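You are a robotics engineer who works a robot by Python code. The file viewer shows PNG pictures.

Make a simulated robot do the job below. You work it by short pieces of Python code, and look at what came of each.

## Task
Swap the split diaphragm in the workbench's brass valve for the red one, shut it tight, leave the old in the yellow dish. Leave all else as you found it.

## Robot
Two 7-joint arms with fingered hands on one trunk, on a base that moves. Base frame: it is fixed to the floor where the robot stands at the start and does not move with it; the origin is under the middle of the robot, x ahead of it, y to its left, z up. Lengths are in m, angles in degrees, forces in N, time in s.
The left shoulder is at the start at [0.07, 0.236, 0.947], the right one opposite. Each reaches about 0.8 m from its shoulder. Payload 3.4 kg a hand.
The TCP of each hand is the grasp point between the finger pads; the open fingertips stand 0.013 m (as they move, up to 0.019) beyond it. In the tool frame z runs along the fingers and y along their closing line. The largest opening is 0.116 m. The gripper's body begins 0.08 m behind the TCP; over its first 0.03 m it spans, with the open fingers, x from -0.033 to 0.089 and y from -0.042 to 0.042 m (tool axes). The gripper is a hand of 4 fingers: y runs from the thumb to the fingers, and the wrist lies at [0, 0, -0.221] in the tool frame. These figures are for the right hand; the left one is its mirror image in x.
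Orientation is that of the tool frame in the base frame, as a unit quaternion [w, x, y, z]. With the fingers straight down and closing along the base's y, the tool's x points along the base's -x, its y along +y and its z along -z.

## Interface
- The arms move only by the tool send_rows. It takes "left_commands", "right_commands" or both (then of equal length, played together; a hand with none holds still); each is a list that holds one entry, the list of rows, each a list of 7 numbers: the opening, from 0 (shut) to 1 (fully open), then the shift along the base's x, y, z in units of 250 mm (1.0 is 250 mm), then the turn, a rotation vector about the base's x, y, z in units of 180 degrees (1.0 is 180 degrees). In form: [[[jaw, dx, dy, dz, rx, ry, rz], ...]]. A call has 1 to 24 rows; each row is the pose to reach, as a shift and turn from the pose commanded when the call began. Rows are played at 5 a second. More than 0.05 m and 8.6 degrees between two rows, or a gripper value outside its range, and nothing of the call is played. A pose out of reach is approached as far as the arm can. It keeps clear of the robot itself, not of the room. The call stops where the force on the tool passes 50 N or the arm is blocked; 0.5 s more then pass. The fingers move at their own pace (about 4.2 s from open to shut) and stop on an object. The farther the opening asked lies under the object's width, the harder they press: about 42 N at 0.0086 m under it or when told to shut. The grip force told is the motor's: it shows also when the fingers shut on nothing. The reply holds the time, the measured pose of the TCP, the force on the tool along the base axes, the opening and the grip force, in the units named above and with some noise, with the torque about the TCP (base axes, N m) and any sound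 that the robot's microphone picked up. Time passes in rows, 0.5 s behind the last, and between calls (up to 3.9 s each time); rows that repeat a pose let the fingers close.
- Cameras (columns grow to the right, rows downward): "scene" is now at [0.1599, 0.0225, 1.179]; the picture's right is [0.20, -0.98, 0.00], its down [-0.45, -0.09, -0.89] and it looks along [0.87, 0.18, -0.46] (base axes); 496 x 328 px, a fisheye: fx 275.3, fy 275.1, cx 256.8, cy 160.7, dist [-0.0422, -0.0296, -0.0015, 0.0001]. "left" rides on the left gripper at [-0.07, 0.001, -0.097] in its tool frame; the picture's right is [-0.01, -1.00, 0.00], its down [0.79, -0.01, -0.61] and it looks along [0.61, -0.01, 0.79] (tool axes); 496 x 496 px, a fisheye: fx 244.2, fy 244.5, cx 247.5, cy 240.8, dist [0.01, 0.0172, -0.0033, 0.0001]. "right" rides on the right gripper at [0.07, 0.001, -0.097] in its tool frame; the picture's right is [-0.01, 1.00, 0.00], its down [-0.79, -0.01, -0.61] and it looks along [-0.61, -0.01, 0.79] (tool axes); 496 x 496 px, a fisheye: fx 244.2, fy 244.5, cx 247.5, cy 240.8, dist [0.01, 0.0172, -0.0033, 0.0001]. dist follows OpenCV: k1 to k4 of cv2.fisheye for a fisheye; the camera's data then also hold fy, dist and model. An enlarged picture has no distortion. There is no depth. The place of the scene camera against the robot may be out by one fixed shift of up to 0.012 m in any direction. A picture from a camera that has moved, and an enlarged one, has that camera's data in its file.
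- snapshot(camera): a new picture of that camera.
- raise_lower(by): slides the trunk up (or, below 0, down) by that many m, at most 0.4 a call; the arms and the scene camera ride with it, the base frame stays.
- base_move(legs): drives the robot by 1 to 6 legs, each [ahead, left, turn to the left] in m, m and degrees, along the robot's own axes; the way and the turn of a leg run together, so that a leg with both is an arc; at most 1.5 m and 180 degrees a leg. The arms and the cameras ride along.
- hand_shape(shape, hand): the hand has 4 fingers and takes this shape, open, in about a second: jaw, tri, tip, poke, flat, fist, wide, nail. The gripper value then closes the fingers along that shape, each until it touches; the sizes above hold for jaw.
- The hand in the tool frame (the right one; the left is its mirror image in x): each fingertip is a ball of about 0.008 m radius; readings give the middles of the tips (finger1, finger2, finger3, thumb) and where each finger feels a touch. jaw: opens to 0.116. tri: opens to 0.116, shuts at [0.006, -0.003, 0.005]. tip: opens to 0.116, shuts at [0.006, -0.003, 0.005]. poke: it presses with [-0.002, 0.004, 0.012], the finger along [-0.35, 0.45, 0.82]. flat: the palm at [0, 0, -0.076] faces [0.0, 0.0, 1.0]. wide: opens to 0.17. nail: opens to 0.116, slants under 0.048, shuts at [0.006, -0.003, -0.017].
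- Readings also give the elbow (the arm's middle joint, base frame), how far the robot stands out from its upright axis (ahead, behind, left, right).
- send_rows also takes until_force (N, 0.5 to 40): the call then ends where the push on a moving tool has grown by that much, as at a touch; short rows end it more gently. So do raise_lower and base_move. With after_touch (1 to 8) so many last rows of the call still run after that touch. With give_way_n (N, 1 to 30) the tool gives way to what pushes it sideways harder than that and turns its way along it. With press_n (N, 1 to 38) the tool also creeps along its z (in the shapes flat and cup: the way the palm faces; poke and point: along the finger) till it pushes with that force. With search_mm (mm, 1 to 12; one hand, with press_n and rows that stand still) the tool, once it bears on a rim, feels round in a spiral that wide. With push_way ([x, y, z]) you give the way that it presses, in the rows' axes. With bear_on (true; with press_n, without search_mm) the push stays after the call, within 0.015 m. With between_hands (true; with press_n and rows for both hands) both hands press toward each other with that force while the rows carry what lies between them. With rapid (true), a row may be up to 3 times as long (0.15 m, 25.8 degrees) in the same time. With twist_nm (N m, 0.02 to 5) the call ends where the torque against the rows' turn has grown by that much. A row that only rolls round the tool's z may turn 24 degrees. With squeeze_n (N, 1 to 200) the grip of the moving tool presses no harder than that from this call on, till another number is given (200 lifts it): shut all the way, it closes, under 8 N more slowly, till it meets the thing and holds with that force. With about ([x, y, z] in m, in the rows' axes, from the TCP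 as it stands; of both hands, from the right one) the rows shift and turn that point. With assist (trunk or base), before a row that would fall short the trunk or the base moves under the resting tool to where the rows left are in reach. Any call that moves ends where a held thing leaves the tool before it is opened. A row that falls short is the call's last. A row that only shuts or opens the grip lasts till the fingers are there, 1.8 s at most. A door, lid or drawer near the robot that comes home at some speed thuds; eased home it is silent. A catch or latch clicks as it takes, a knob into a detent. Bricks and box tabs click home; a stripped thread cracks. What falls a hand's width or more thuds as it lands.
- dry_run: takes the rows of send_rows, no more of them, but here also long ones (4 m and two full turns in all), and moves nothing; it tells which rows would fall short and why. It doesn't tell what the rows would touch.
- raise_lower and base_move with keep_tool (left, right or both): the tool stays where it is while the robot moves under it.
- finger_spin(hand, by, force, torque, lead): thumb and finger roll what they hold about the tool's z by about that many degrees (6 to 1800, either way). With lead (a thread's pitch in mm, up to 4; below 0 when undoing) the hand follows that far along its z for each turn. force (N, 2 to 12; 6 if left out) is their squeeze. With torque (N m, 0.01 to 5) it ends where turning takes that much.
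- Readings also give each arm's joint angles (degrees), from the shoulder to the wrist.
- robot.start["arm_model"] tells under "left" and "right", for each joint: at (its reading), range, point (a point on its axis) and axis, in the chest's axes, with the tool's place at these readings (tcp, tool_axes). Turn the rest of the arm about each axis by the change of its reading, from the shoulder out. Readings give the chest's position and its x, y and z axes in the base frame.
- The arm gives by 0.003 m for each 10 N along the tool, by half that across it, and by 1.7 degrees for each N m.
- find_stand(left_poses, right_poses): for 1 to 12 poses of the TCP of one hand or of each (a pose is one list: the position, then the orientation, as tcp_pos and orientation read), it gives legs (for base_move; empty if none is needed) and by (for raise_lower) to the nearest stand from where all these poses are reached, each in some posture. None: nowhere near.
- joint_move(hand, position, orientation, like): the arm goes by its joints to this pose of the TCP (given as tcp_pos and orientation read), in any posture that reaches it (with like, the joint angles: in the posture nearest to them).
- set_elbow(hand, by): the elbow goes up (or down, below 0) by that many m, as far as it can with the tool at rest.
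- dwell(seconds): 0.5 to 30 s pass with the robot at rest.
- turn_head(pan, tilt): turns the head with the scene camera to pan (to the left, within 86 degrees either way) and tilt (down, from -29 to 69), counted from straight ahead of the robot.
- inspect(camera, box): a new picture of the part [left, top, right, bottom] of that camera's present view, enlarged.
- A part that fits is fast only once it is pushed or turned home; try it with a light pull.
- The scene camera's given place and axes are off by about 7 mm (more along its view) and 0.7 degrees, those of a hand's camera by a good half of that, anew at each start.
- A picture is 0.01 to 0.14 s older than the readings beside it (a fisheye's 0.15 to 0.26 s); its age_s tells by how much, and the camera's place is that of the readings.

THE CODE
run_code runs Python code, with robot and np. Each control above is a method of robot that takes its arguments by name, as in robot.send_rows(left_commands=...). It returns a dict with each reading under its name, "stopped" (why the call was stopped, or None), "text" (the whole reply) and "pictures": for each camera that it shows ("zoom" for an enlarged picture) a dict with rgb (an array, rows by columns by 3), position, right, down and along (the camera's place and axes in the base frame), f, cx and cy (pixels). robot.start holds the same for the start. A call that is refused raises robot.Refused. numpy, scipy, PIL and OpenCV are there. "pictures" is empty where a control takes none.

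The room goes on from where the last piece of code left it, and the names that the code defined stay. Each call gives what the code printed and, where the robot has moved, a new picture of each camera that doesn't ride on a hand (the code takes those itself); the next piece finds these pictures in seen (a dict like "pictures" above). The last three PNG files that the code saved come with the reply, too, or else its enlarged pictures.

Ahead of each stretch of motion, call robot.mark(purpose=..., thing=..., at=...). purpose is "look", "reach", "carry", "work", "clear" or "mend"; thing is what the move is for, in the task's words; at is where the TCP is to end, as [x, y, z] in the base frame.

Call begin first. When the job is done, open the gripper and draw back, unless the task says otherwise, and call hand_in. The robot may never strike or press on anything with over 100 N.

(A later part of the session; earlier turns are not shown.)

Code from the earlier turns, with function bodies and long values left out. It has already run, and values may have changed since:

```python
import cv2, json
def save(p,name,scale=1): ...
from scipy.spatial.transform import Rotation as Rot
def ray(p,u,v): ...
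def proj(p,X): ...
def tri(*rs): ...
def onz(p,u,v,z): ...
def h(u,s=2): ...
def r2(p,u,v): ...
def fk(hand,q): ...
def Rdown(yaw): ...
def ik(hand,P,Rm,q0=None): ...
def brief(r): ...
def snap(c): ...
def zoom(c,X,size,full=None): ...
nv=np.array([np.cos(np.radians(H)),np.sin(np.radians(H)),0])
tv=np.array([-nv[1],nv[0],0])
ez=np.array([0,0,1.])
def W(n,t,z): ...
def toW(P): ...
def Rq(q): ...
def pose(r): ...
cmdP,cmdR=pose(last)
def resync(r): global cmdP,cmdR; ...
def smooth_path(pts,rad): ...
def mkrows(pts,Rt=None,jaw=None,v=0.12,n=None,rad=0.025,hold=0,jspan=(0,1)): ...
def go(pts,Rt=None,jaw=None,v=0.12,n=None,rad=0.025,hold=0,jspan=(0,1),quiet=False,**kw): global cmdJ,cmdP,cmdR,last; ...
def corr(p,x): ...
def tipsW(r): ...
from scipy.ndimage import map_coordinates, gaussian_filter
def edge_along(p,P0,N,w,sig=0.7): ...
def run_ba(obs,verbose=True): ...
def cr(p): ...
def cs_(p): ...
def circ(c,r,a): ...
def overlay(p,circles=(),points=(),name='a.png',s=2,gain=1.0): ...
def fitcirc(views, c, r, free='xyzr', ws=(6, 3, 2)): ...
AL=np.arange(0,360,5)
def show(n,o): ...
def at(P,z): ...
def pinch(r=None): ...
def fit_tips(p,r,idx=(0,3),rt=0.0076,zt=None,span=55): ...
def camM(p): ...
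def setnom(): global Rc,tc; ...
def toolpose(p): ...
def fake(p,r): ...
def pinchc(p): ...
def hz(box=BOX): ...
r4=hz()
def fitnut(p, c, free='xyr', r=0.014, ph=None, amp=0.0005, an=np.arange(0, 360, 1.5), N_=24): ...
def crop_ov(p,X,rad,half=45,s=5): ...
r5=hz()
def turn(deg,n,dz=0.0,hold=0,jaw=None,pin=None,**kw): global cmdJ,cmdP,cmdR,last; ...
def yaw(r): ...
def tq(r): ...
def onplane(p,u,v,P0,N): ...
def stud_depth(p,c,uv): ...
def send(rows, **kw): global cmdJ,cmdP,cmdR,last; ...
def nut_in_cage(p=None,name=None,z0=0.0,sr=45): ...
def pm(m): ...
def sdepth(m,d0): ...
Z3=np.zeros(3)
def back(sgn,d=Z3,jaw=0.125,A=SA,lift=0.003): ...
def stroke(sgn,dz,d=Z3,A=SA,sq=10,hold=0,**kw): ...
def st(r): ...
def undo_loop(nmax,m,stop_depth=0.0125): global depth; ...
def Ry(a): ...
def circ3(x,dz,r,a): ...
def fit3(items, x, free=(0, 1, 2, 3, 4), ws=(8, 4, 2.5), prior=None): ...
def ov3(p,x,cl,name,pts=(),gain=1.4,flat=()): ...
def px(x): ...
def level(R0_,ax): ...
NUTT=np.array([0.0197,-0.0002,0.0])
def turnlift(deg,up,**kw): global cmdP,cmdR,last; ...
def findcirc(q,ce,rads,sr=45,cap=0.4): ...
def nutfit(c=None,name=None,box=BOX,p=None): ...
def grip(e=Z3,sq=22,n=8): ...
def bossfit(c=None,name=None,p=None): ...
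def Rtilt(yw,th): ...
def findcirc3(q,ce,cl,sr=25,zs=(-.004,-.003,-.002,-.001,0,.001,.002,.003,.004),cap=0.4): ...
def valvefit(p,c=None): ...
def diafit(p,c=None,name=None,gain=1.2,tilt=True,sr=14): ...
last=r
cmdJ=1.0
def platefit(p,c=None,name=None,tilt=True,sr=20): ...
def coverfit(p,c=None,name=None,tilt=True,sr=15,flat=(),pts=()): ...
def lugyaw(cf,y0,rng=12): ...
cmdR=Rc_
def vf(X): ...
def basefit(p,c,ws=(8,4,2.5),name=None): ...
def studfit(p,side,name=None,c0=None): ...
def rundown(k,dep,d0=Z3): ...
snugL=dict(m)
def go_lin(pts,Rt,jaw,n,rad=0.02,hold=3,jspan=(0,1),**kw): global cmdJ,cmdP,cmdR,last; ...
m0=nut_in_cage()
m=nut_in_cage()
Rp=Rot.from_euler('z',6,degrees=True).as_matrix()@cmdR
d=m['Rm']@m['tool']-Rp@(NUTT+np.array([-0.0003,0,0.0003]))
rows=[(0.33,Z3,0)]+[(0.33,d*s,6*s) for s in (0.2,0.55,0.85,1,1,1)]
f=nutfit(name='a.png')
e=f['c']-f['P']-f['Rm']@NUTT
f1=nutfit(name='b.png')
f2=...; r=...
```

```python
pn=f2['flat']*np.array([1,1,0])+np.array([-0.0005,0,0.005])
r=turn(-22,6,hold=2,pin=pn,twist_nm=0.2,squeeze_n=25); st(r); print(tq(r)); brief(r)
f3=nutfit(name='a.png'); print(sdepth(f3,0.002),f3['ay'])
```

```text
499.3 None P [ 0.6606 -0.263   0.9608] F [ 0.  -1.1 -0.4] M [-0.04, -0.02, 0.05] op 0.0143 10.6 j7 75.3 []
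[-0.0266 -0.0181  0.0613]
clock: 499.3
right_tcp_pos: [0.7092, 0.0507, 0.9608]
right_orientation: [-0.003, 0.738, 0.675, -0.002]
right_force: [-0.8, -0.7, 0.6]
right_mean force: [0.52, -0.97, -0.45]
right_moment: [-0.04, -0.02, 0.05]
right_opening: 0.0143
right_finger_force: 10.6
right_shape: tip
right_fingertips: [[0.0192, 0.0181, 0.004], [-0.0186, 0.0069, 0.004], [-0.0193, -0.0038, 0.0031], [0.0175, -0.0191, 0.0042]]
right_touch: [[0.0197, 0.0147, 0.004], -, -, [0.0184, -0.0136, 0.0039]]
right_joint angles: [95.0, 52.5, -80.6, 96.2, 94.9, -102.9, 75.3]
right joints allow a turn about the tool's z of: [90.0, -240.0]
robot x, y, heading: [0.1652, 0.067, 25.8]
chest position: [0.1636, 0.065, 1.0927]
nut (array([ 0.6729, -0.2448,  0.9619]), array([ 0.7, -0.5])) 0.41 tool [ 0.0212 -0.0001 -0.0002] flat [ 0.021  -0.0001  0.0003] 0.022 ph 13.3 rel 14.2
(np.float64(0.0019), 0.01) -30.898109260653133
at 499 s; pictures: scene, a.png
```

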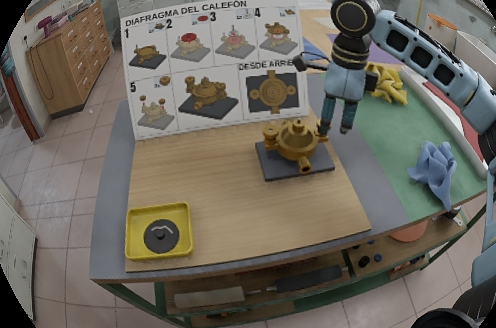

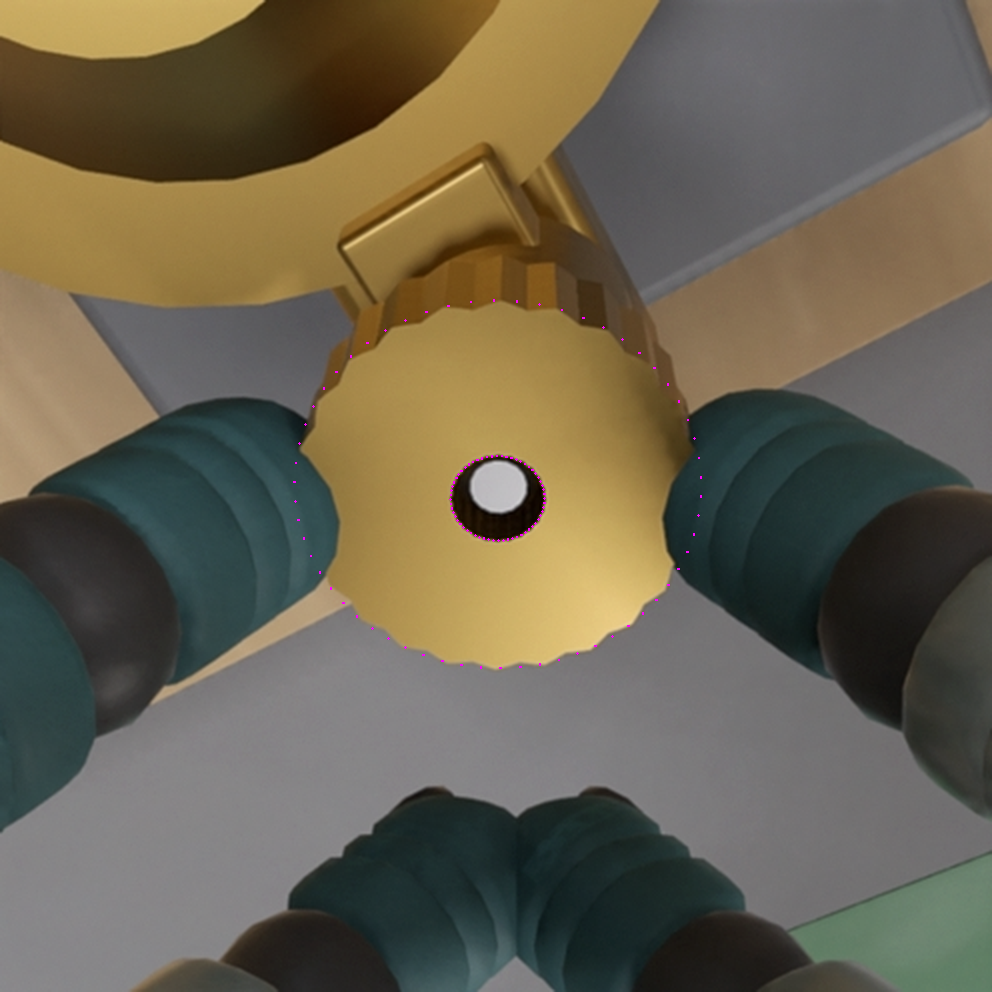

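```python
def turn2(deg,n,d,pn,hold=2,**kw):
    global cmdP,cmdR,last
    ab=cmdR@pn
    rows=[[0.]+[float(a) for a in d*min(1,2*i/n)/0.25]+[0,0,deg*i/n/180] for i in range(1,n+1)]; rows+=[rows[-1]]*hold
    r=robot.send_rows(right_commands=[rows],about=[float(a) for a in ab],**kw); last=r
    if r['stopped']: resync(r)
    else:
        Rz=Rot.from_euler('z',deg,degrees=True).as_matrix(); cmdP=cmdP+ab-Rz@ab+d; cmdR=Rz@cmdR
    return r
r=turn2(-22,6,cmdR@np.array([0.0008,0,0]),np.array([0.0195,-0.0001,0.005]),twist_nm=0.15); st(r); print(tq(r)); brief(r)
f4=nutfit(name='a.png'); print(sdepth(f4,0.002),f4['ay'])
```

```text
501.1 None P [ 0.6549 -0.2574  0.9608] F [-3.  -2.1 -0.2] M [-0.02, -0.03, 0.01] op 0.0147 25.3 j7 98.5 []
[-0.0004 -0.0408  0.0062]
clock: 501.1
right_tcp_pos: [0.7016, 0.0533, 0.9608]
right_orientation: [-0.001, 0.852, 0.523, -0.004]
right_force: [-1.9, -3.0, 0.0]
right_mean force: [-1.77, -3.14, -0.21]
right_moment: [-0.02, -0.03, 0.01]
right_opening: 0.0147
right_finger_force: 25.3
right_shape: tip
right_fingertips: [[0.0192, 0.0181, 0.004], [-0.0186, 0.0069, 0.0043], [-0.0184, -0.003, 0.0043], [0.0179, -0.0183, 0.0035]]
right_touch: [[0.0196, 0.0139, 0.0044], -, -, [0.0185, -0.0142, 0.0041]]
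right_joint angles: [94.6, 52.4, -80.1, 97.6, 95.1, -103.2, 98.5]
right joints allow a turn about the tool's z of: [70.0, -270.0]
robot x, y, heading: [0.1651, 0.067, 25.8]
chest position: [0.1619, 0.0645, 1.0908]
nut (array([ 0.6719, -0.2445,  0.9603]), array([ 0. , -0.3])) 0.52 tool [ 0.0212 -0.0002  0.0002] flat [ 0.0211 -0.0002  0.0005] 0.022 ph 6.81 rel 14.6
(np.float64(0.00183), 0.11) -52.81230061356434
at 501 s; pictures: scene, a.png
```

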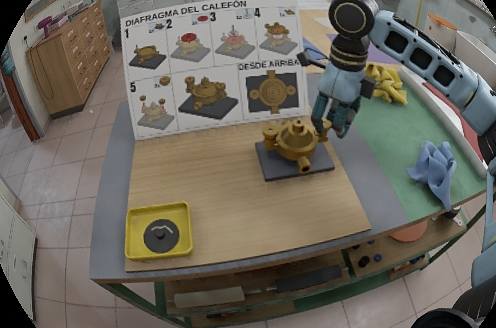

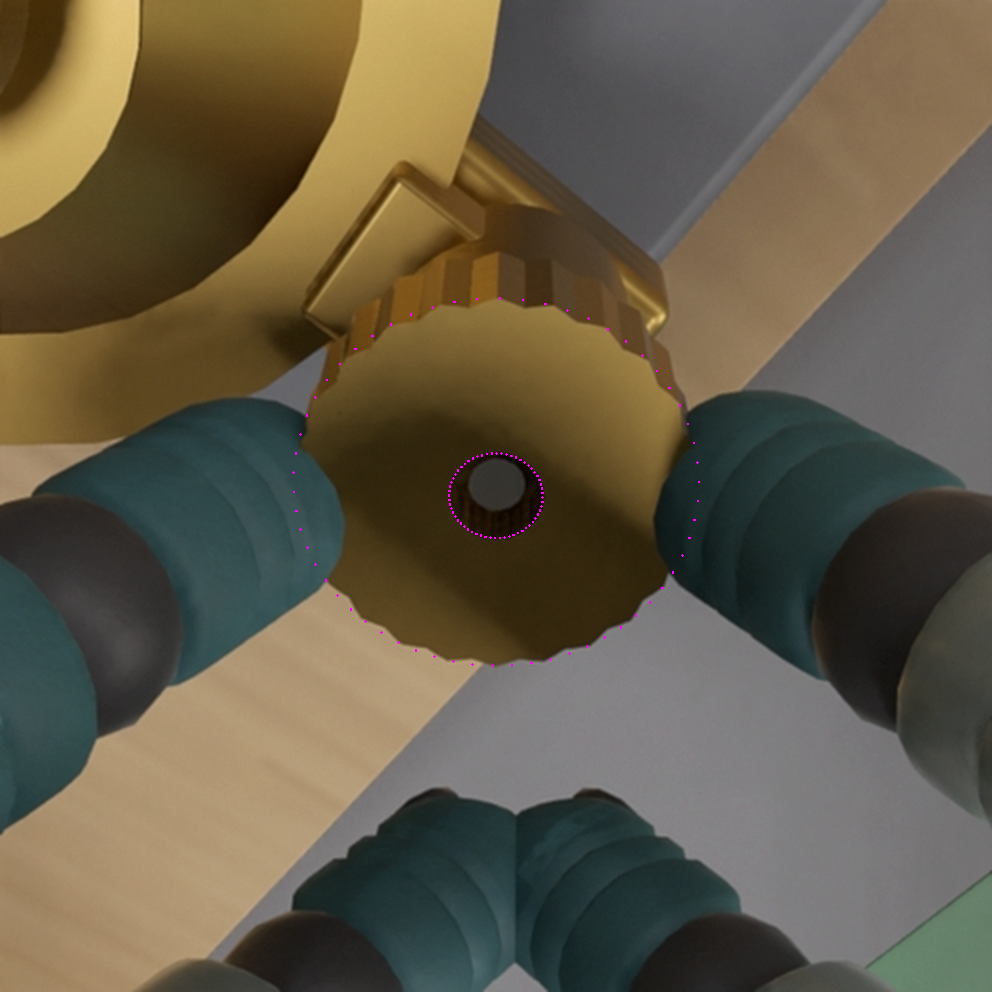

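```python
def ispic(v): return isinstance(v,dict) and 'rgb' in v
out=[]
def walk(name,v,dp=0):
    if ispic(v): out.append((name,v)); return
    if dp>2: return
    if isinstance(v,dict):
        for k,w in v.items(): walk(f'{name}[{k!r}]',w,dp+1)
    elif isinstance(v,(list,tuple)) and len(v)<60:
        for i,w in enumerate(v): walk(f'{name}[{i}]',w,dp+1)
for k,v in list(globals().items()):
    if not k.startswith('_') and k not in('out',): walk(k,v)
sn=set()
for nme,v in out:
    if id(v['rgb']) in sn: continue
    sn.add(id(v['rgb']))
    print(nme,toW(np.array(v['position'])),round(v['f']),v.get('clock'))
z=zoom('scene',W(0.672,-0.24,0.95),60); save(z,'c.png',2)
```

```text
seen['scene'] [ 0.3147 -0.0325  1.2871] 275 None
z1 [ 0.1538 -0.0493  1.179 ] 656 None
z2 [ 0.1538 -0.0493  1.179 ] 1490 None
z3 [ 0.1538 -0.0493  1.179 ] 740 None
z [ 0.3153 -0.0319  1.2861] 1736 None
za [ 0.1538 -0.0493  1.179 ] 1285 None
zc [ 0.1538 -0.0493  1.179 ] 1156 None
L0 [0.5127 0.0478 1.1802] 244 None
R0 [ 0.2721 -0.2117  1.1607] 244 None
S0 [ 0.1538 -0.0493  1.179 ] 275 None
p [ 0.6532 -0.1983  1.0623] 246 None
zr [ 0.2721 -0.2117  1.1607] 738 None
zl [0.5127 0.0478 1.1802] 342 None
v['p'] [ 0.6104 -0.2159  1.0358] 498 None
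q [ 0.6502 -0.1976  1.0818] 784 None
S1 [ 0.3152 -0.0311  1.2915] 275 None
R1 [ 0.5059 -0.0845  1.1617] 244 None
s1v [ 0.3152 -0.0311  1.2915] 1462 None
r1v [ 0.5059 -0.0845  1.1617] 1193 None
r1red [ 0.5059 -0.0845  1.1617] 1397 None
s1red [ 0.3152 -0.0311  1.2915] 1597 None
R2 [ 0.6801 -0.0743  1.119 ] 244 None
S2 [ 0.3155 -0.0312  1.2918] 275 None
r2v [ 0.6801 -0.0743  1.119 ] 860 None
s2v [ 0.3155 -0.0312  1.2918] 938 None
r2tips [ 0.6801 -0.0743  1.119 ] 444 None
r2nr [ 0.6801 -0.0743  1.119 ] 1433 None
r2red [ 0.6801 -0.0743  1.119 ] 729 None
s2t [ 0.3155 -0.0312  1.2918] 1850 None
rr['pictures']['zoom'] [ 0.669  -0.1964  1.0795] 432 None
obs[0][3] [ 0.1538 -0.0493  1.179 ] 994 None
obs[29][3] [ 0.669  -0.1964  1.0795] 762 None
obs[31][3] [ 0.3152 -0.0319  1.2921] 1500 None
R3 [ 0.669  -0.1964  1.0795] 244 None
s['pictures']['right'] [ 0.507  -0.2165  0.9854] 244 None
r3b [ 0.6691 -0.1962  1.0796] 762 None
R4 [ 0.6715 -0.1939  1.0599] 244 None
r4 [ 0.6715 -0.1939  1.0599] 784 None
s4 [ 0.3153 -0.0319  1.2921] 1724 None
r4b [ 0.6715 -0.1939  1.0599] 784 None
r5 [ 0.6708 -0.1922  1.0571] 784 None
s5 [ 0.3154 -0.0312  1.292 ] 1724 None
s6 [ 0.3156 -0.0315  1.291 ] 1724 None
r6 [ 0.6017 -0.2605  1.0587] 784 None
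R6 [ 0.6017 -0.2605  1.0587] 244 None
s6b [ 0.3156 -0.0315  1.291 ] 1152 None
r6z [ 0.6017 -0.2605  1.0587] 1311 None
m['p'] [ 0.6465 -0.1811  1.0561] 1312 None
s7 [ 0.3152 -0.0314  1.286 ] 1850 None
s8 [ 0.3155 -0.0318  1.286 ] 1850 None
s9 [ 0.3148 -0.032   1.2885] 1634 None
mR['p'] [ 0.4774 -0.2683  0.9865] 1312 None
s10 [ 0.3156 -0.0314  1.2877] 1850 None
s11 [ 0.3156 -0.0318  1.2887] 1850 None
pw [ 0.5092 -0.0671  1.0028] 349 None
s12 [ 0.3156 -0.0318  1.2887] 1850 None
f['p'] [ 0.6486 -0.201   1.0603] 784 None
m2['p'] [ 0.7398 -0.1174  1.0568] 1312 None
m1['p'] [ 0.7431 -0.1583  1.0621] 1312 None
f0['p'] [ 0.6506 -0.1855  1.0614] 784 None
ref_closed_w [ 0.6207 -0.1933  1.0876] 349 None
ref_closed [ 0.6207 -0.1933  1.0876] 784 None
ref_lift20 [ 0.6234 -0.1946  1.0812] 349 None
ref_lift60 [ 0.6231 -0.1939  1.1219] 349 None
sv [ 0.3153 -0.0311  1.2867] 1836 None
ref_open_s [ 0.3158 -0.0312  1.289 ] 1836 None
ref_plate['p'] [ 0.6118 -0.2176  1.0608] 560 None
ref_plate2['p'] [ 0.611  -0.2174  1.0341] 498 None
ref_old['p'] [ 0.6108 -0.2173  1.0501] 560 None
df['q'] [ 0.6192 -0.2136  1.0784] 624 None
sN [ 0.3155 -0.0317  1.2869] 1850 None
sd [ 0.3156 -0.0316  1.2869] 1132 None
cf['q'] [ 0.6229 -0.2116  1.0678] 349 None
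m0['p'] [ 0.6903 -0.3141  1.0589] 1312 None
snugL['p'] [ 0.7266 -0.0969  1.0581] 1312 None
f1['p'] [ 0.6496 -0.2001  1.0578] 784 None
f2['p'] [ 0.6802 -0.1964  1.0593] 784 None
f3['p'] [ 0.6989 -0.204   1.059 ] 784 None
f4['p'] [ 0.7118 -0.2161  1.0577] 784 None
at 501 s; pictures: c.png
```

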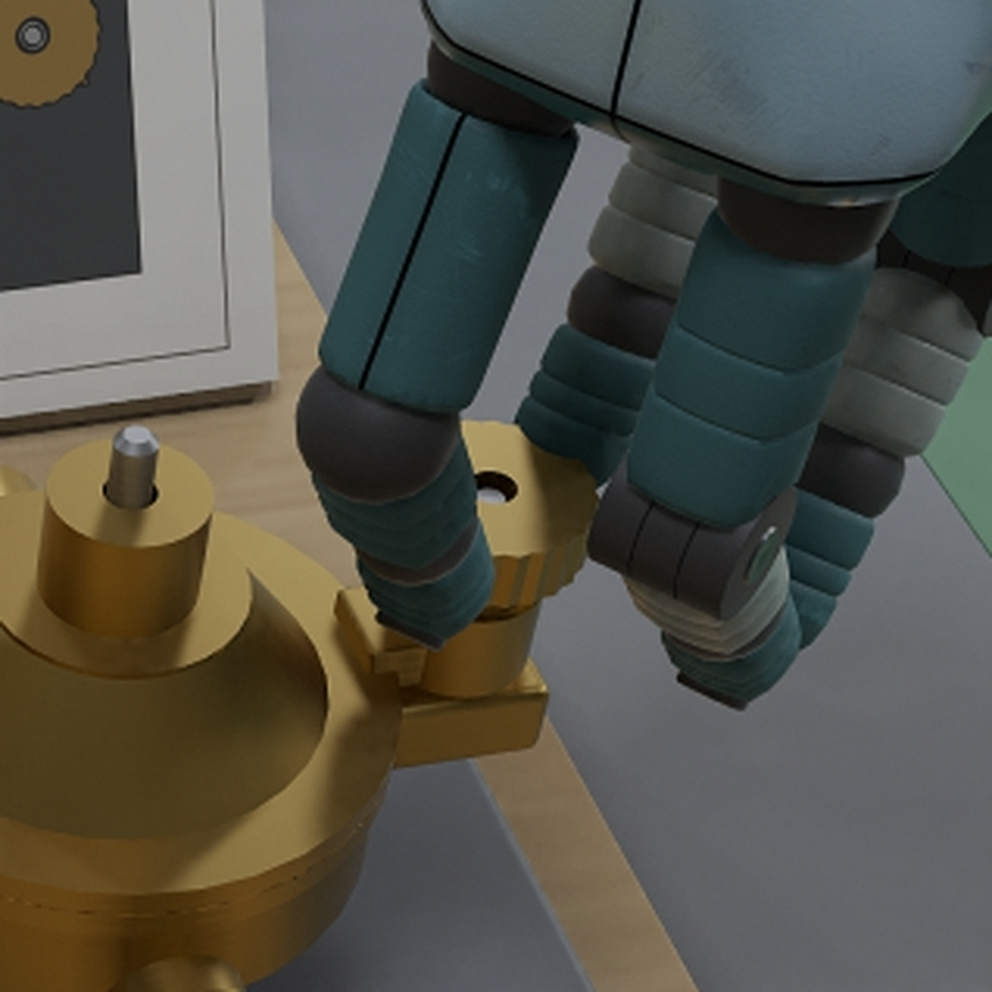

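```python
def sdepth2(m,d0):
    q=cr(m['p'])
    h=fitcirc([(q,AL)],m['c'],0.0033,'xy',ws=(3,2))[0]
    o=fitcirc([(q,AL)],h-d0*ez,0.00204,'z',ws=(4,2.5)); return round(h[2]-o[0][2],5),round(o[2],2)
for nm in ('r4','r4b','r5'):
    try:
        g=nutfit(p=globals()[nm],name=nm+'.png'); print(nm,sdepth(g,0.002),sdepth2(g,0.002))
    except Exception as ex: print(nm,ex)
for g in (f,f1,f2,f3,f4): print(g['ay'],sdepth(g,0.002),sdepth2(g,0.002))
```

```text
nut (array([ 0.6707, -0.2442,  0.9589]), array([-0. , -0.1])) 0.42 tool [0.0191 0.0003 0.0036] flat [0.0191 0.0003 0.0035] 0.014 ph 13.82 rel 13.7
r4 (np.float64(0.00194), 0.0) (np.float64(0.00188), 0.09)
nut (array([ 0.6707, -0.2442,  0.9588]), array([-0.1, -0.1])) 0.43 tool [0.0191 0.0003 0.0036] flat [0.0191 0.0003 0.0035] 0.015 ph 13.83 rel 13.8
r4b (np.float64(0.00194), 0.01) (np.float64(0.00187), 0.01)
nut (array([ 0.6698, -0.244 ,  0.9604]), array([-0.3,  0.2])) 0.53 tool [ 0.0179  0.0001 -0.0007] flat [ 0.0181  0.0001 -0.001 ] 0.017 ph 13.86 rel 13.8
r5 (np.float64(0.00192), 0.01) (np.float64(0.00185), 0.1)
27.770753304894686 (np.float64(0.00205), 0.09) (np.float64(0.00205), 0.1)
27.77131361249456 (np.float64(0.00208), 0.1) (np.float64(0.00205), 0.1)
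-8.899495382121072 (np.float64(0.00198), 0.02) (np.float64(0.00189), 0.09)
-30.898109260653133 (np.float64(0.0019), 0.01) (np.float64(0.00185), 0.1)
-52.81230061356434 (np.float64(0.00183), 0.11) (np.float64(0.00183), 0.11)
at 501 s; pictures: r4.png, r4b.png, r5.png
```

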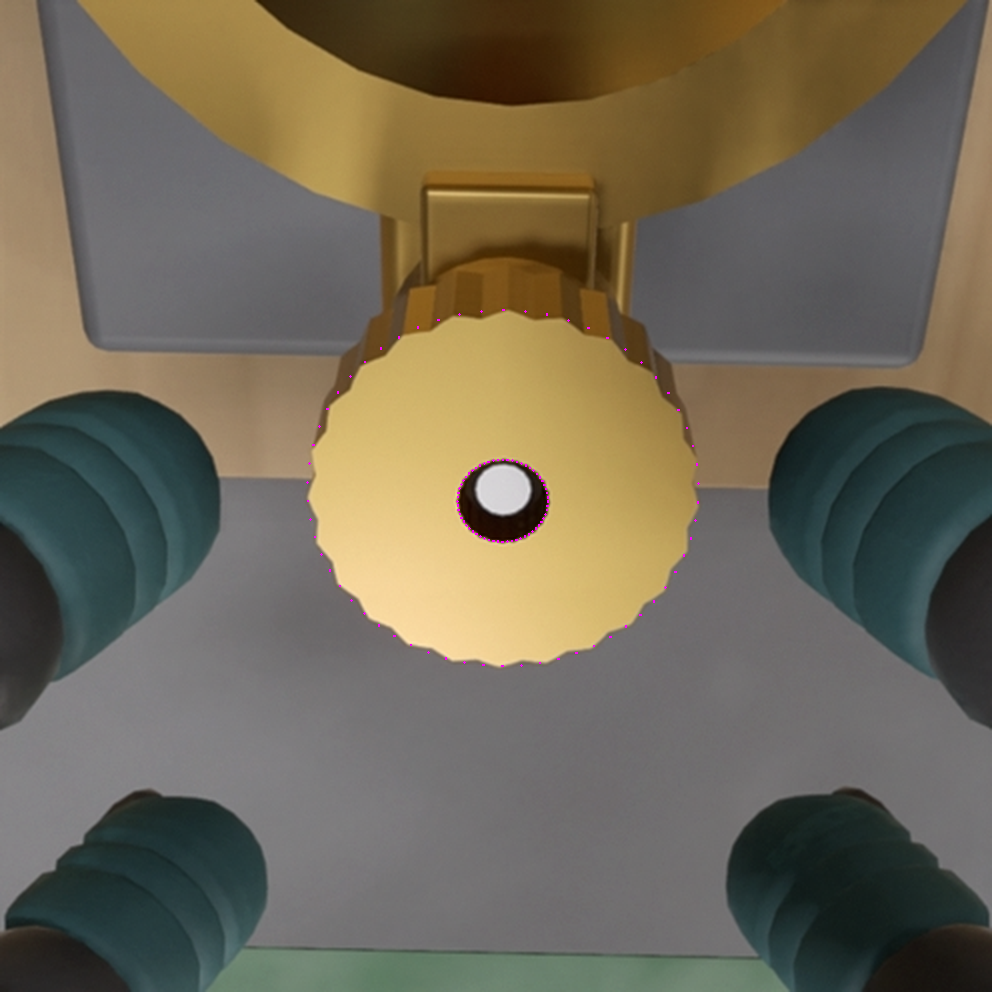

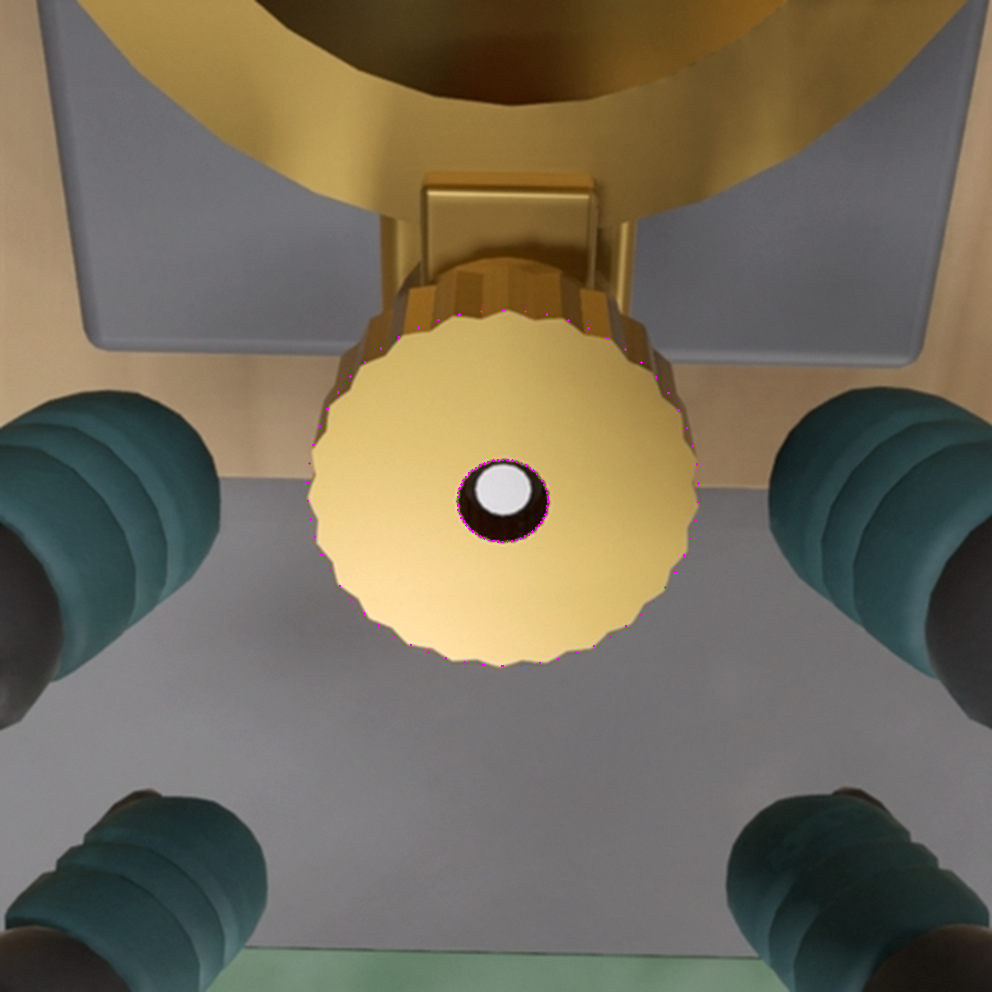

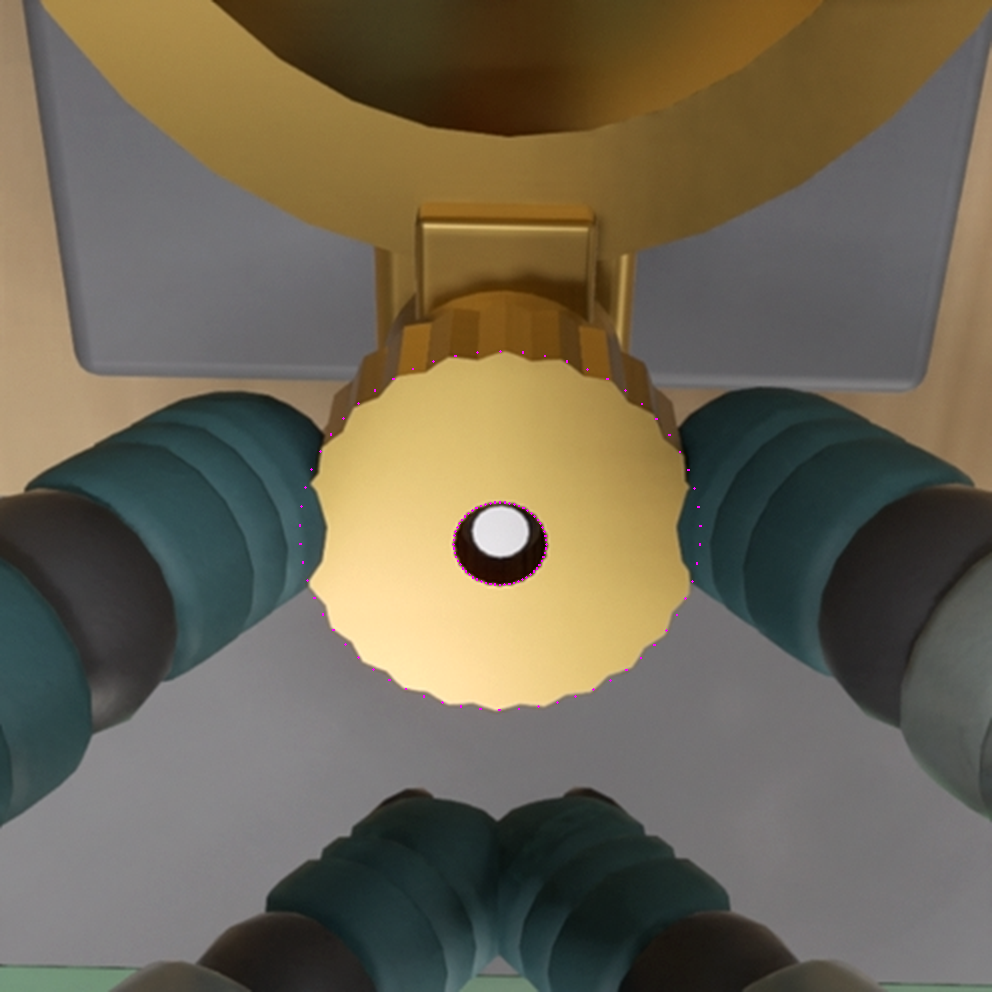

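```python
r=turn2(-19,5,-cmdR@np.array([0.0004,0,0]),np.array([0.0205,-0.0001,0.005]),hold=1,twist_nm=0.15); st(r); print(tq(r)); brief(r)
f5=nutfit(name='a.png'); print(sdepth(f5,0.0018),sdepth2(f5,0.0018),f5['ay'])
z=zoom('scene',W(0.672,-0.23,0.955),60); save(z,'c.png',2)
```

```text
503.0 None P [ 0.652  -0.2527  0.9598] F [-4.3 -1.3  0.3] M [-0.06, 0.0, 0.06] op 0.0147 25.4 j7 119.0 []
[-0.0488 -0.0127  0.0565]
clock: 503.0
right_tcp_pos: [0.697, 0.0563, 0.9598]
right_orientation: [-0.002, 0.927, 0.374, -0.003]
right_force: [-3.3, -3.0, 0.3]
right_moment: [-0.06, 0.0, 0.06]
right_opening: 0.0147
right_finger_force: 25.4
right_shape: tip
right_fingertips: [[0.0192, 0.0181, 0.004], [-0.0186, 0.0069, 0.0043], [-0.0184, -0.003, 0.0043], [0.0179, -0.0183, 0.0035]]
right_touch: [[0.0201, 0.0137, 0.0039], -, -, [0.0202, -0.0133, 0.0039]]
right_joint angles: [95.6, 52.4, -81.4, 98.8, 95.8, -102.3, 119.0]
right joints allow a turn about the tool's z of: [50.0, -290.0]
robot x, y, heading: [0.1651, 0.067, 25.8]
chest position: [0.1617, 0.0645, 1.0911]
nut (array([ 0.6724, -0.2455,  0.9597]), array([-0.1, -0.2])) 0.51 tool [0.0214 0.     0.0004] flat [0.0213 0.     0.0006] 0.025 ph 4.81 rel 1.7
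(np.float64(0.00179), 0.1) (np.float64(0.00182), 0.09) -71.93888739109845
at 503 s; pictures: scene, a.png, c.png
```

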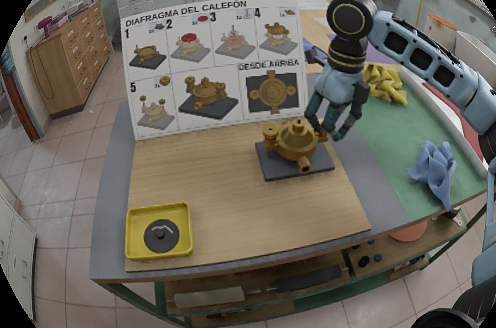

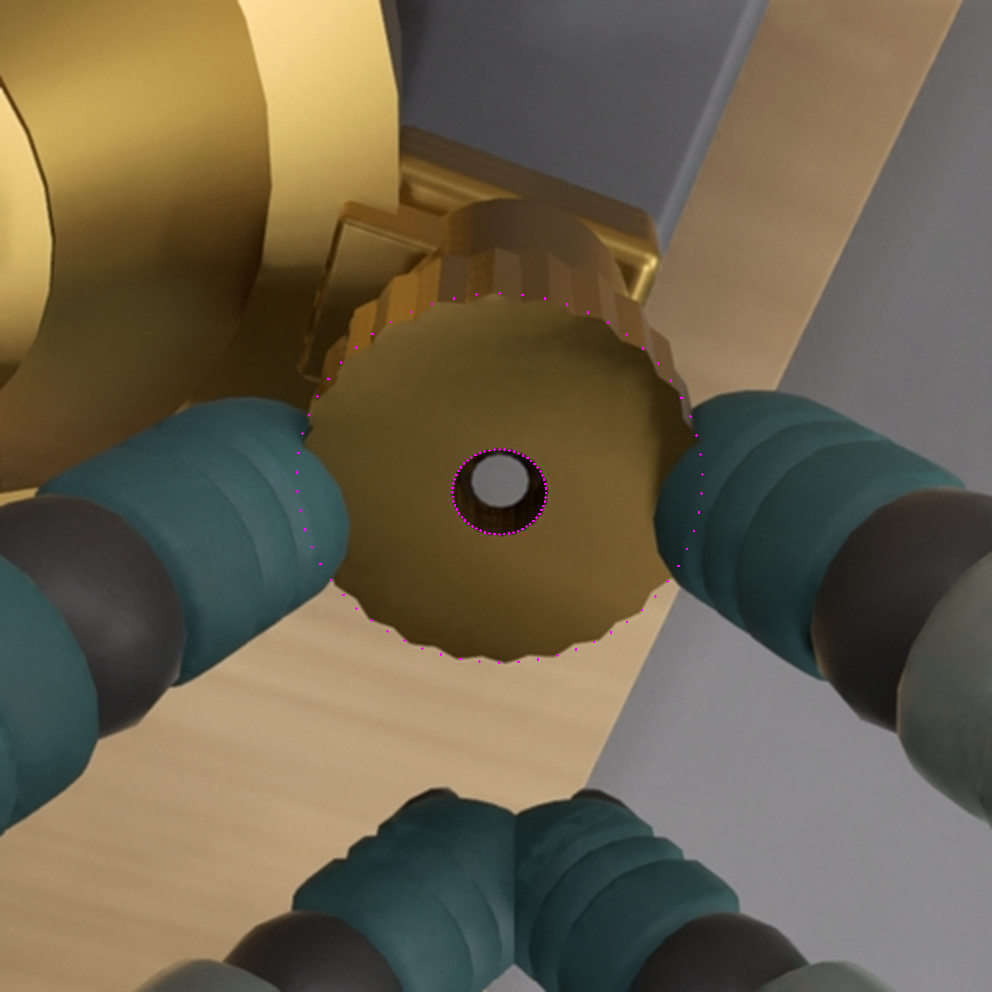

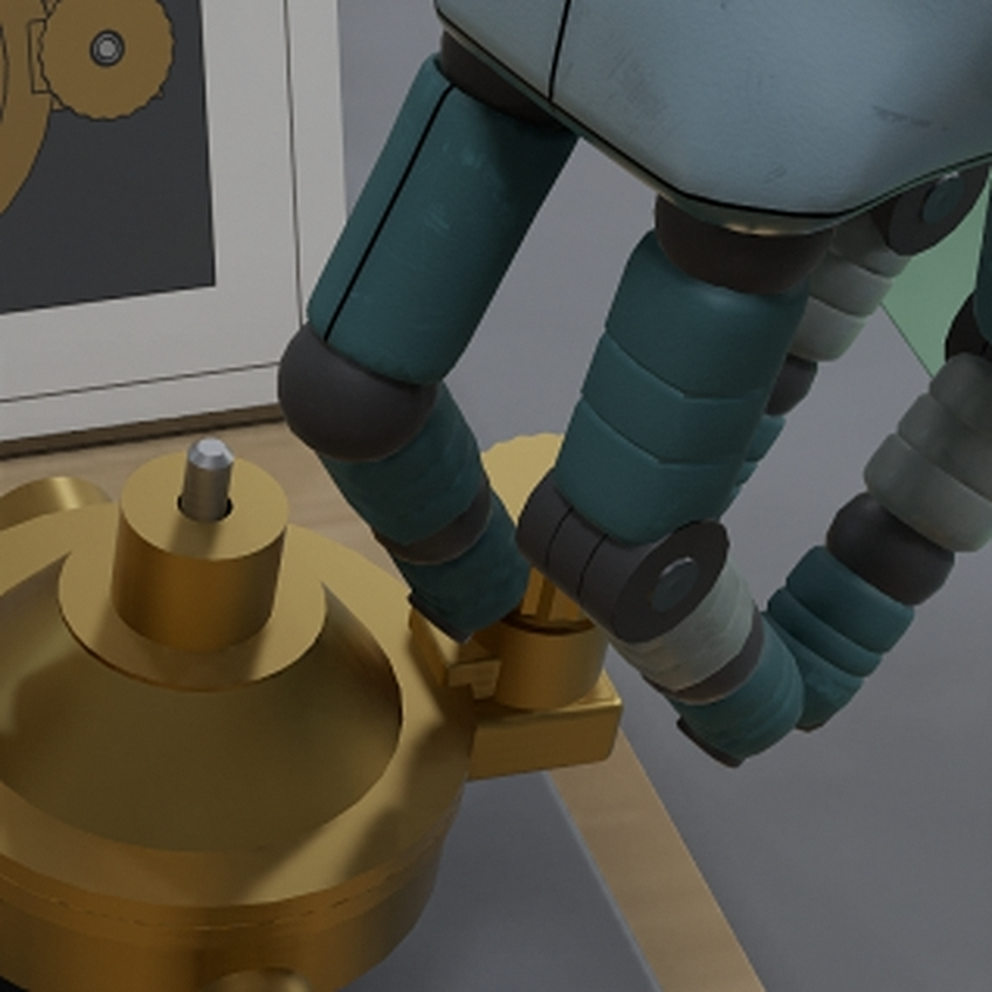

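```python
def rect(g,R=0.015,N=480,world=False,dz=0):
    q=cr(g['p']); u=np.linspace(-R,R,N); X,Y=np.meshgrid(u,u)
    ax,ay_=(nv,tv) if world else (g['Rm'][:,0]*[1,1,0],g['Rm'][:,1]*[1,1,0])
    Pn=g['c']+dz*ez+X.reshape(-1,1)*ay_-Y.reshape(-1,1)*ax
    U=proj(q,Pn).astype(np.float32)
    return cv2.remap(np.array(q['rgb']).astype(np.float32),U[:,0].reshape(N,N),U[:,1].reshape(N,N),cv2.INTER_CUBIC)
ims=[]
for g in (f2,f3,f4,f5):
    a=np.log(rect(g).sum(2)+10); h=cv2.GaussianBlur(a,(0,0),3)-cv2.GaussianBlur(a,(0,0),12)
    ims.append(np.clip(128+h*9000,0,255).astype(np.uint8))
from PIL import Image
Image.fromarray(np.vstack([np.hstack(ims[:2]),np.hstack(ims[2:])])).save('a.png')
ims=[np.clip((rect(g,0.005).clip(0)/255)**0.5*255,0,255).astype(np.uint8) for g in (f2,f3,f4,f5)]
Image.fromarray(np.vstack([np.hstack(ims[:2]),np.hstack(ims[2:])])).save('b.png')
for i in range(4):
    g=nutfit(); print(sdepth(g,0.0018),sdepth2(g,0.0018))
```

```text
nut (array([ 0.6726, -0.2454,  0.96  ]), array([ 0.1, -0.8])) 0.48 tool [0.0216 0.     0.    ] flat [0.0213 0.     0.0006] 0.022 ph 4.82 rel 1.8
(np.float64(0.00179), 0.09) (np.float64(0.00181), 0.09)
nut (array([ 0.6725, -0.2455,  0.9598]), array([-0.1, -0.4])) 0.52 tool [0.0215 0.     0.0003] flat [0.0213 0.     0.0006] 0.024 ph 4.83 rel 1.8
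(np.float64(0.00179), 0.09) (np.float64(0.00182), 0.09)
nut (array([ 0.6724, -0.2455,  0.9597]), array([-0.2, -0.3])) 0.51 tool [0.0214 0.     0.0004] flat [0.0213 0.     0.0006] 0.025 ph 4.79 rel 1.7
(np.float64(0.00179), 0.09) (np.float64(0.00182), 0.09)
nut (array([ 0.6725, -0.2455,  0.9599]), array([-0.1, -0.4])) 0.53 tool [0.0215 0.     0.0002] flat [0.0213 0.     0.0006] 0.025 ph 4.83 rel 1.8
(np.float64(0.00179), 0.09) (np.float64(0.00182), 0.1)
at 503 s; pictures: a.png, b.png
```

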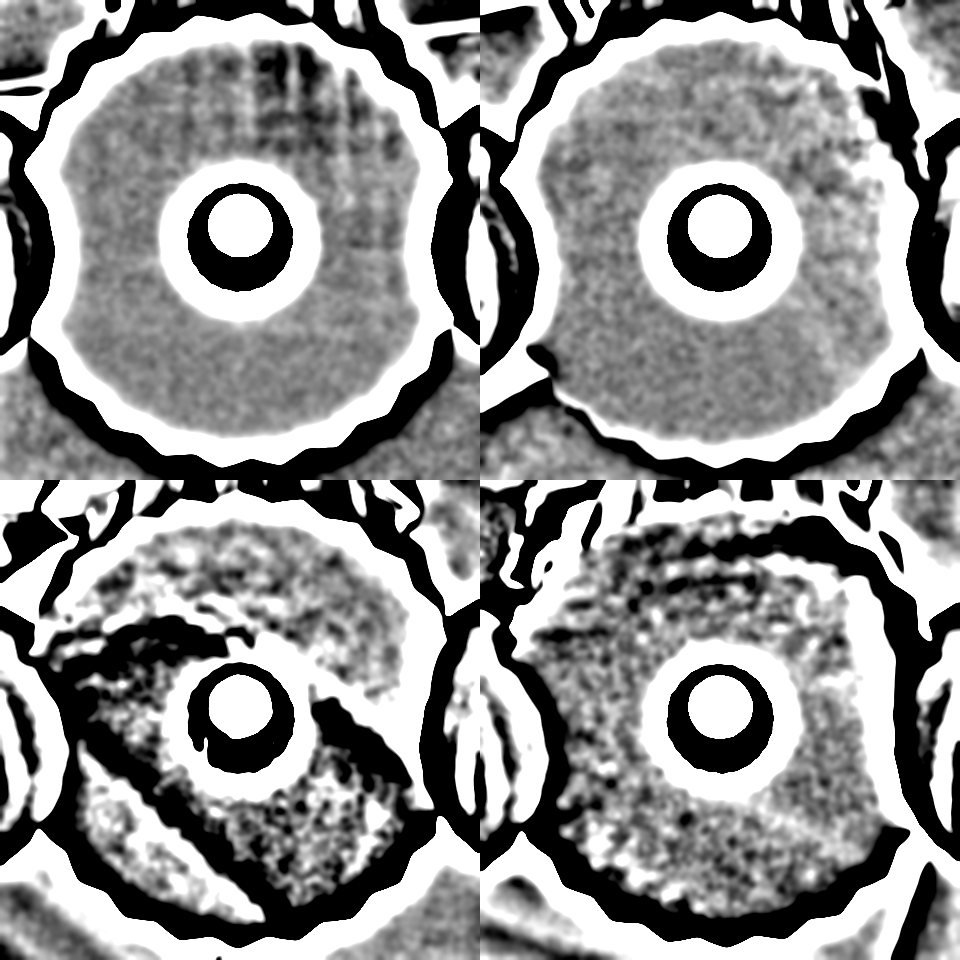

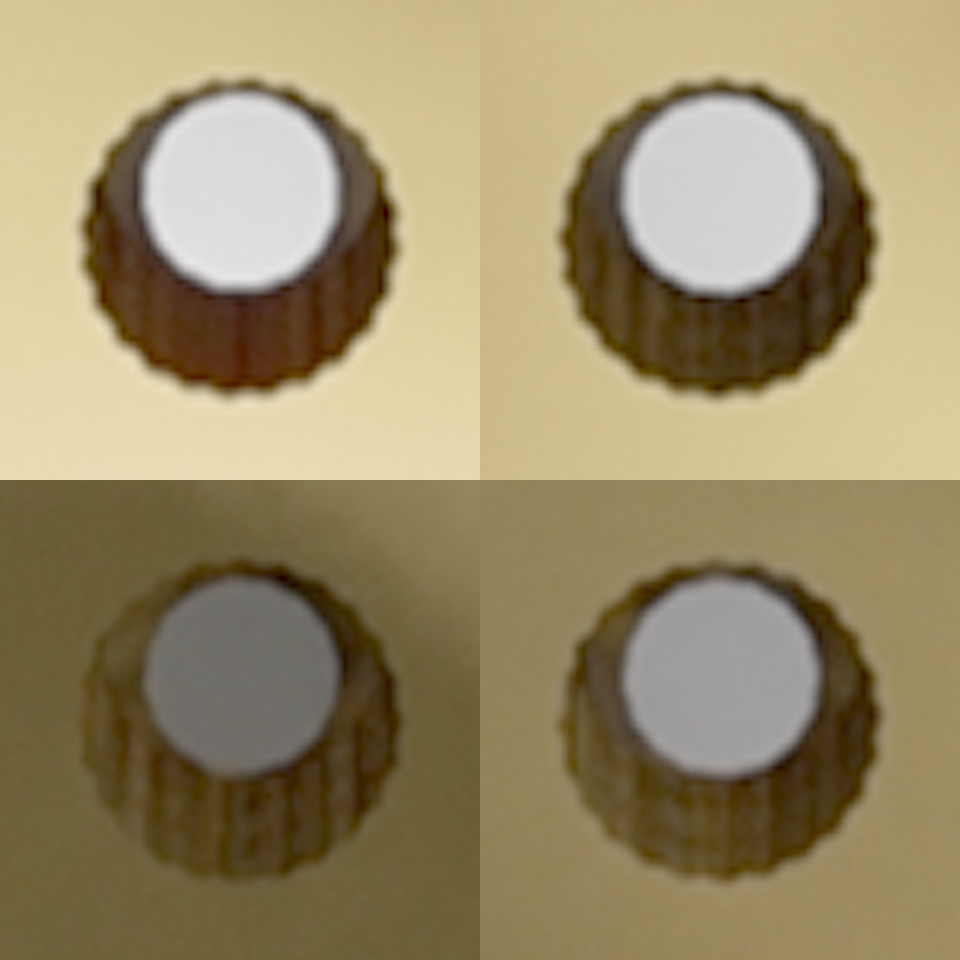

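```python
def sdepth3(g):
    N=500;R=0.005; im=rect(g,R,N); lin=(im.clip(0)/255)**2.2; u=np.linspace(-R,R,N); px_=u[1]-u[0]
    def edge(ch,c,r0,ang,w=0.00035):
        rr=np.linspace(r0-w,r0+w,41); out=[]
        for a in np.radians(ang):
            v=map_coordinates(ch,[(c[1]+rr*np.sin(a)+R)/px_,(c[0]+rr*np.cos(a)+R)/px_],order=1)
            lo,hi=v[:6].mean(),v[-6:].mean(); s=((v-lo)/(hi-lo)).clip(0,1)
            out.append(rr[-1]-s.mean()*(rr[-1]-rr[0]))
        return np.array(out)
    def cen(ch,c,r0,ang):
        c=np.array(c,float)
        for it in range(5):
            e=edge(ch,c,r0,ang); A=np.c_[np.cos(np.radians(ang)),np.sin(np.radians(ang)),np.ones(len(ang))]
            s=np.linalg.lstsq(A,e,rcond=None)[0]; c+=s[:2]; r0=s[2]
        return c,r0
    o=np.array(cr(g['p'])['position'])-g['c']; k=(o@(g['Rm'][:,0]))/o[2]
    cs,rs=cen(im[...,2],[0,-0.0018*k],0.00202,np.arange(0,360,2.))
    ch,rh=cen(im[...,0]-im[...,2],[0,0],0.0033,np.arange(0,360,1.))
    f_=lambda y: round(float(1000*y/(k-y/o[2])),3)
    return f_(-cs[1]),f_(ch[1]-cs[1]),round(rs*1000,3),round(rh*1000,3)
g4=nutfit(p=r4); g5=nutfit(p=r5)
for g in (g4,g5,f,f1,f2,f3,f4,f5): print(g['ph'],sdepth3(g))
print('left',sdepth3(snugL),'right cage',sdepth3(m))
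```

```text
nut (array([ 0.6707, -0.2442,  0.9589]), array([-0. , -0.1])) 0.42 tool [0.0191 0.0003 0.0036] flat [0.0191 0.0003 0.0035] 0.014 ph 13.82 rel 13.7
nut (array([ 0.6698, -0.244 ,  0.9604]), array([-0.3,  0.2])) 0.53 tool [ 0.0179  0.0001 -0.0007] flat [ 0.0181  0.0001 -0.001 ] 0.017 ph 13.86 rel 13.8
13.82 (1.95, 1.938, np.float64(2.015), np.float64(3.282))
13.86 (1.92, 1.927, np.float64(2.008), np.float64(3.28))
7.2 (2.008, 2.068, np.float64(1.995), np.float64(3.298))
7.01 (2.044, 2.081, np.float64(1.993), np.float64(3.309))
1.46 (1.99, 1.966, np.float64(2.012), np.float64(3.286))
13.3 (1.915, 1.902, np.float64(2.013), np.float64(3.285))
6.81 (1.834, 1.937, np.float64(1.994), np.float64(3.318))
4.81 (1.803, 1.887, np.float64(2.013), np.float64(3.326))
left (1.884, 1.851, np.float64(1.985), np.float64(3.329)) right cage (2.091, 2.015, np.float64(1.978), np.float64(3.33))
at 503 s; pictures: none, as the robot has not moved
```

```python
r=turn2(-6,2,Z3,np.array([0.021,-0.0001,0.005]),hold=0,twist_nm=0.2); st(r); print(tq(r)); brief(r)
f6=nutfit(name='a.png'); print(sdepth(f6,0.0018),sdepth3(f6),f6['ay'])
```

```text
504.1 None P [ 0.6495 -0.2499  0.9598] F [-3.5 -2.  -0.1] M [-0.05, 0.02, 0.07] op 0.0147 25.3 j7 125.5 []
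[-0.0324  0.007   0.0919]
clock: 504.1
right_tcp_pos: [0.6935, 0.0577, 0.9598]
right_orientation: [-0.001, 0.946, 0.324, 0.0]
right_force: [-2.3, -3.3, -0.1]
right_moment: [-0.05, 0.02, 0.07]
right_opening: 0.0147
right_finger_force: 25.3
right_shape: tip
right_fingertips: [[0.0192, 0.0181, 0.004], [-0.0186, 0.0069, 0.0043], [-0.0184, -0.003, 0.0043], [0.0179, -0.0183, 0.0035]]
right_touch: [[0.0203, 0.014, 0.0035], -, -, [0.0202, -0.0135, 0.0037]]
right_joint angles: [95.6, 52.4, -81.2, 99.4, 95.6, -102.2, 125.5]
right joints allow a turn about the tool's z of: [40.0, -290.0]
robot x, y, heading: [0.1652, 0.067, 25.8]
chest position: [0.1618, 0.0646, 1.0911]
nut (array([ 0.6719, -0.2457,  0.9599]), array([ 0.1, -0.7])) 0.56 tool [0.0217 0.0001 0.0001] flat [0.0215 0.0001 0.0006] 0.025 ph 14.66 rel 2.6
(np.float64(0.00177), 0.09) (1.766, 1.844, np.float64(2.009), np.float64(3.325)) -77.89430848341927
at 504 s; pictures: scene, a.png
```

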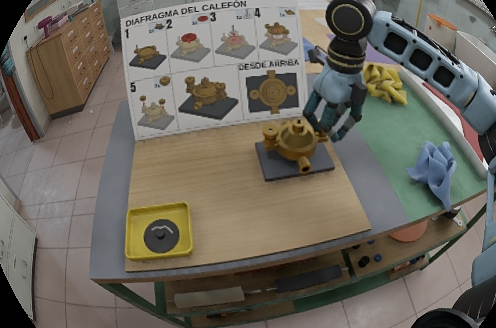

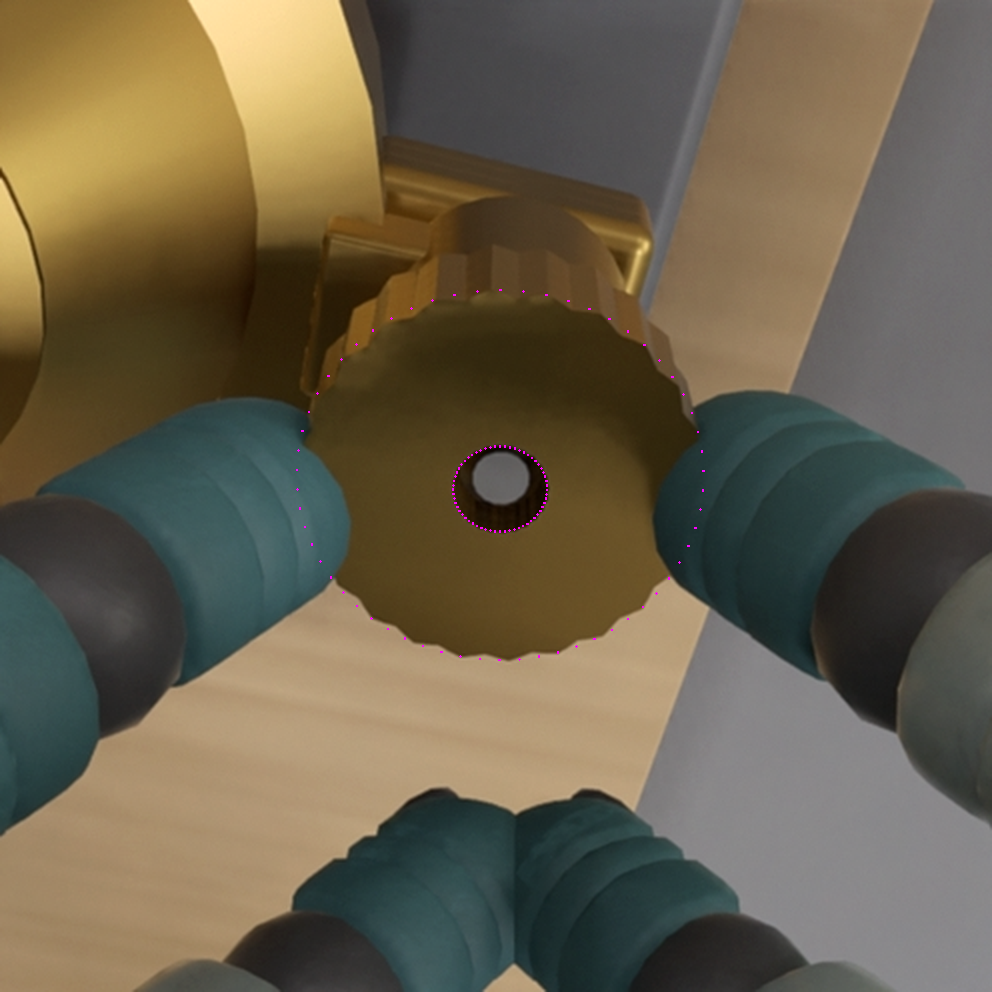

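```python
r=send([(0.29,Z3,0)]); st(r); print([l for l in r['text'].split('\n') if 'touch' in l])
g=nutfit(); 
def regrip(deg,g,jaw=0.31,aim=NUTT+np.array([-0.0004,0,0.0003])):
    global cmdP,cmdR,last,cmdJ
    n=int(np.ceil(abs(deg)/8.3)); ab=cmdR@aim; d=g['Rm']@(g['flat']-aim)
    rows=[[jaw]+[float(a) for a in d*min(1,2*i/n)/0.25]+[0,0,deg*i/n/180] for i in range(1,n+1)]; rows+=[rows[-1]]*2
    r=robot.send_rows(right_commands=[rows],about=[float(a) for a in ab]); last=r; cmdJ=jaw
    if r['stopped']: resync(r)
    else:
        Rz=Rot.from_euler('z',deg,degrees=True).as_matrix(); cmdP=cmdP+ab-Rz@ab+d; cmdR=Rz@cmdR
    return r
r=regrip(116,g); st(r)
f=nutfit(name='a.png'); e=f['c']-f['P']-f['Rm']@NUTT; print(toW(e),sdepth(f,0.0018),f['ay'])
```

```text
505.3 None P [ 0.6523 -0.2494  0.962 ] F [-1.  -0.2 -0.7] M [-0.01, 0.02, 0.02] op 0.0347 0.1 j7 125.6 []
[]
nut (array([ 0.6728, -0.2456,  0.9617]), array([ 0. , -0.9])) 0.5 tool [0.021  0.0004 0.0004] flat [0.0207 0.0004 0.0011] 0.017 ph 0.2 rel 3.2
508.7 None P [ 0.6845 -0.2596  0.9599] F [-0.   0.2 -0.1] M [-0.02, 0.02, 0.01] op 0.0373 0.1 j7 3.5 []
nut (array([ 0.67  , -0.2458,  0.9591]), array([0.5, 0.3])) 0.53 tool [ 0.02   -0.0019 -0.0001] flat [ 0.0198 -0.0019  0.0002] 0.016 ph 1.32 rel 8.2
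[-0.0014 -0.001  -0.0002] (np.float64(0.00191), 0.08) 38.10773972768111
at 509 s; pictures: scene, a.png
```

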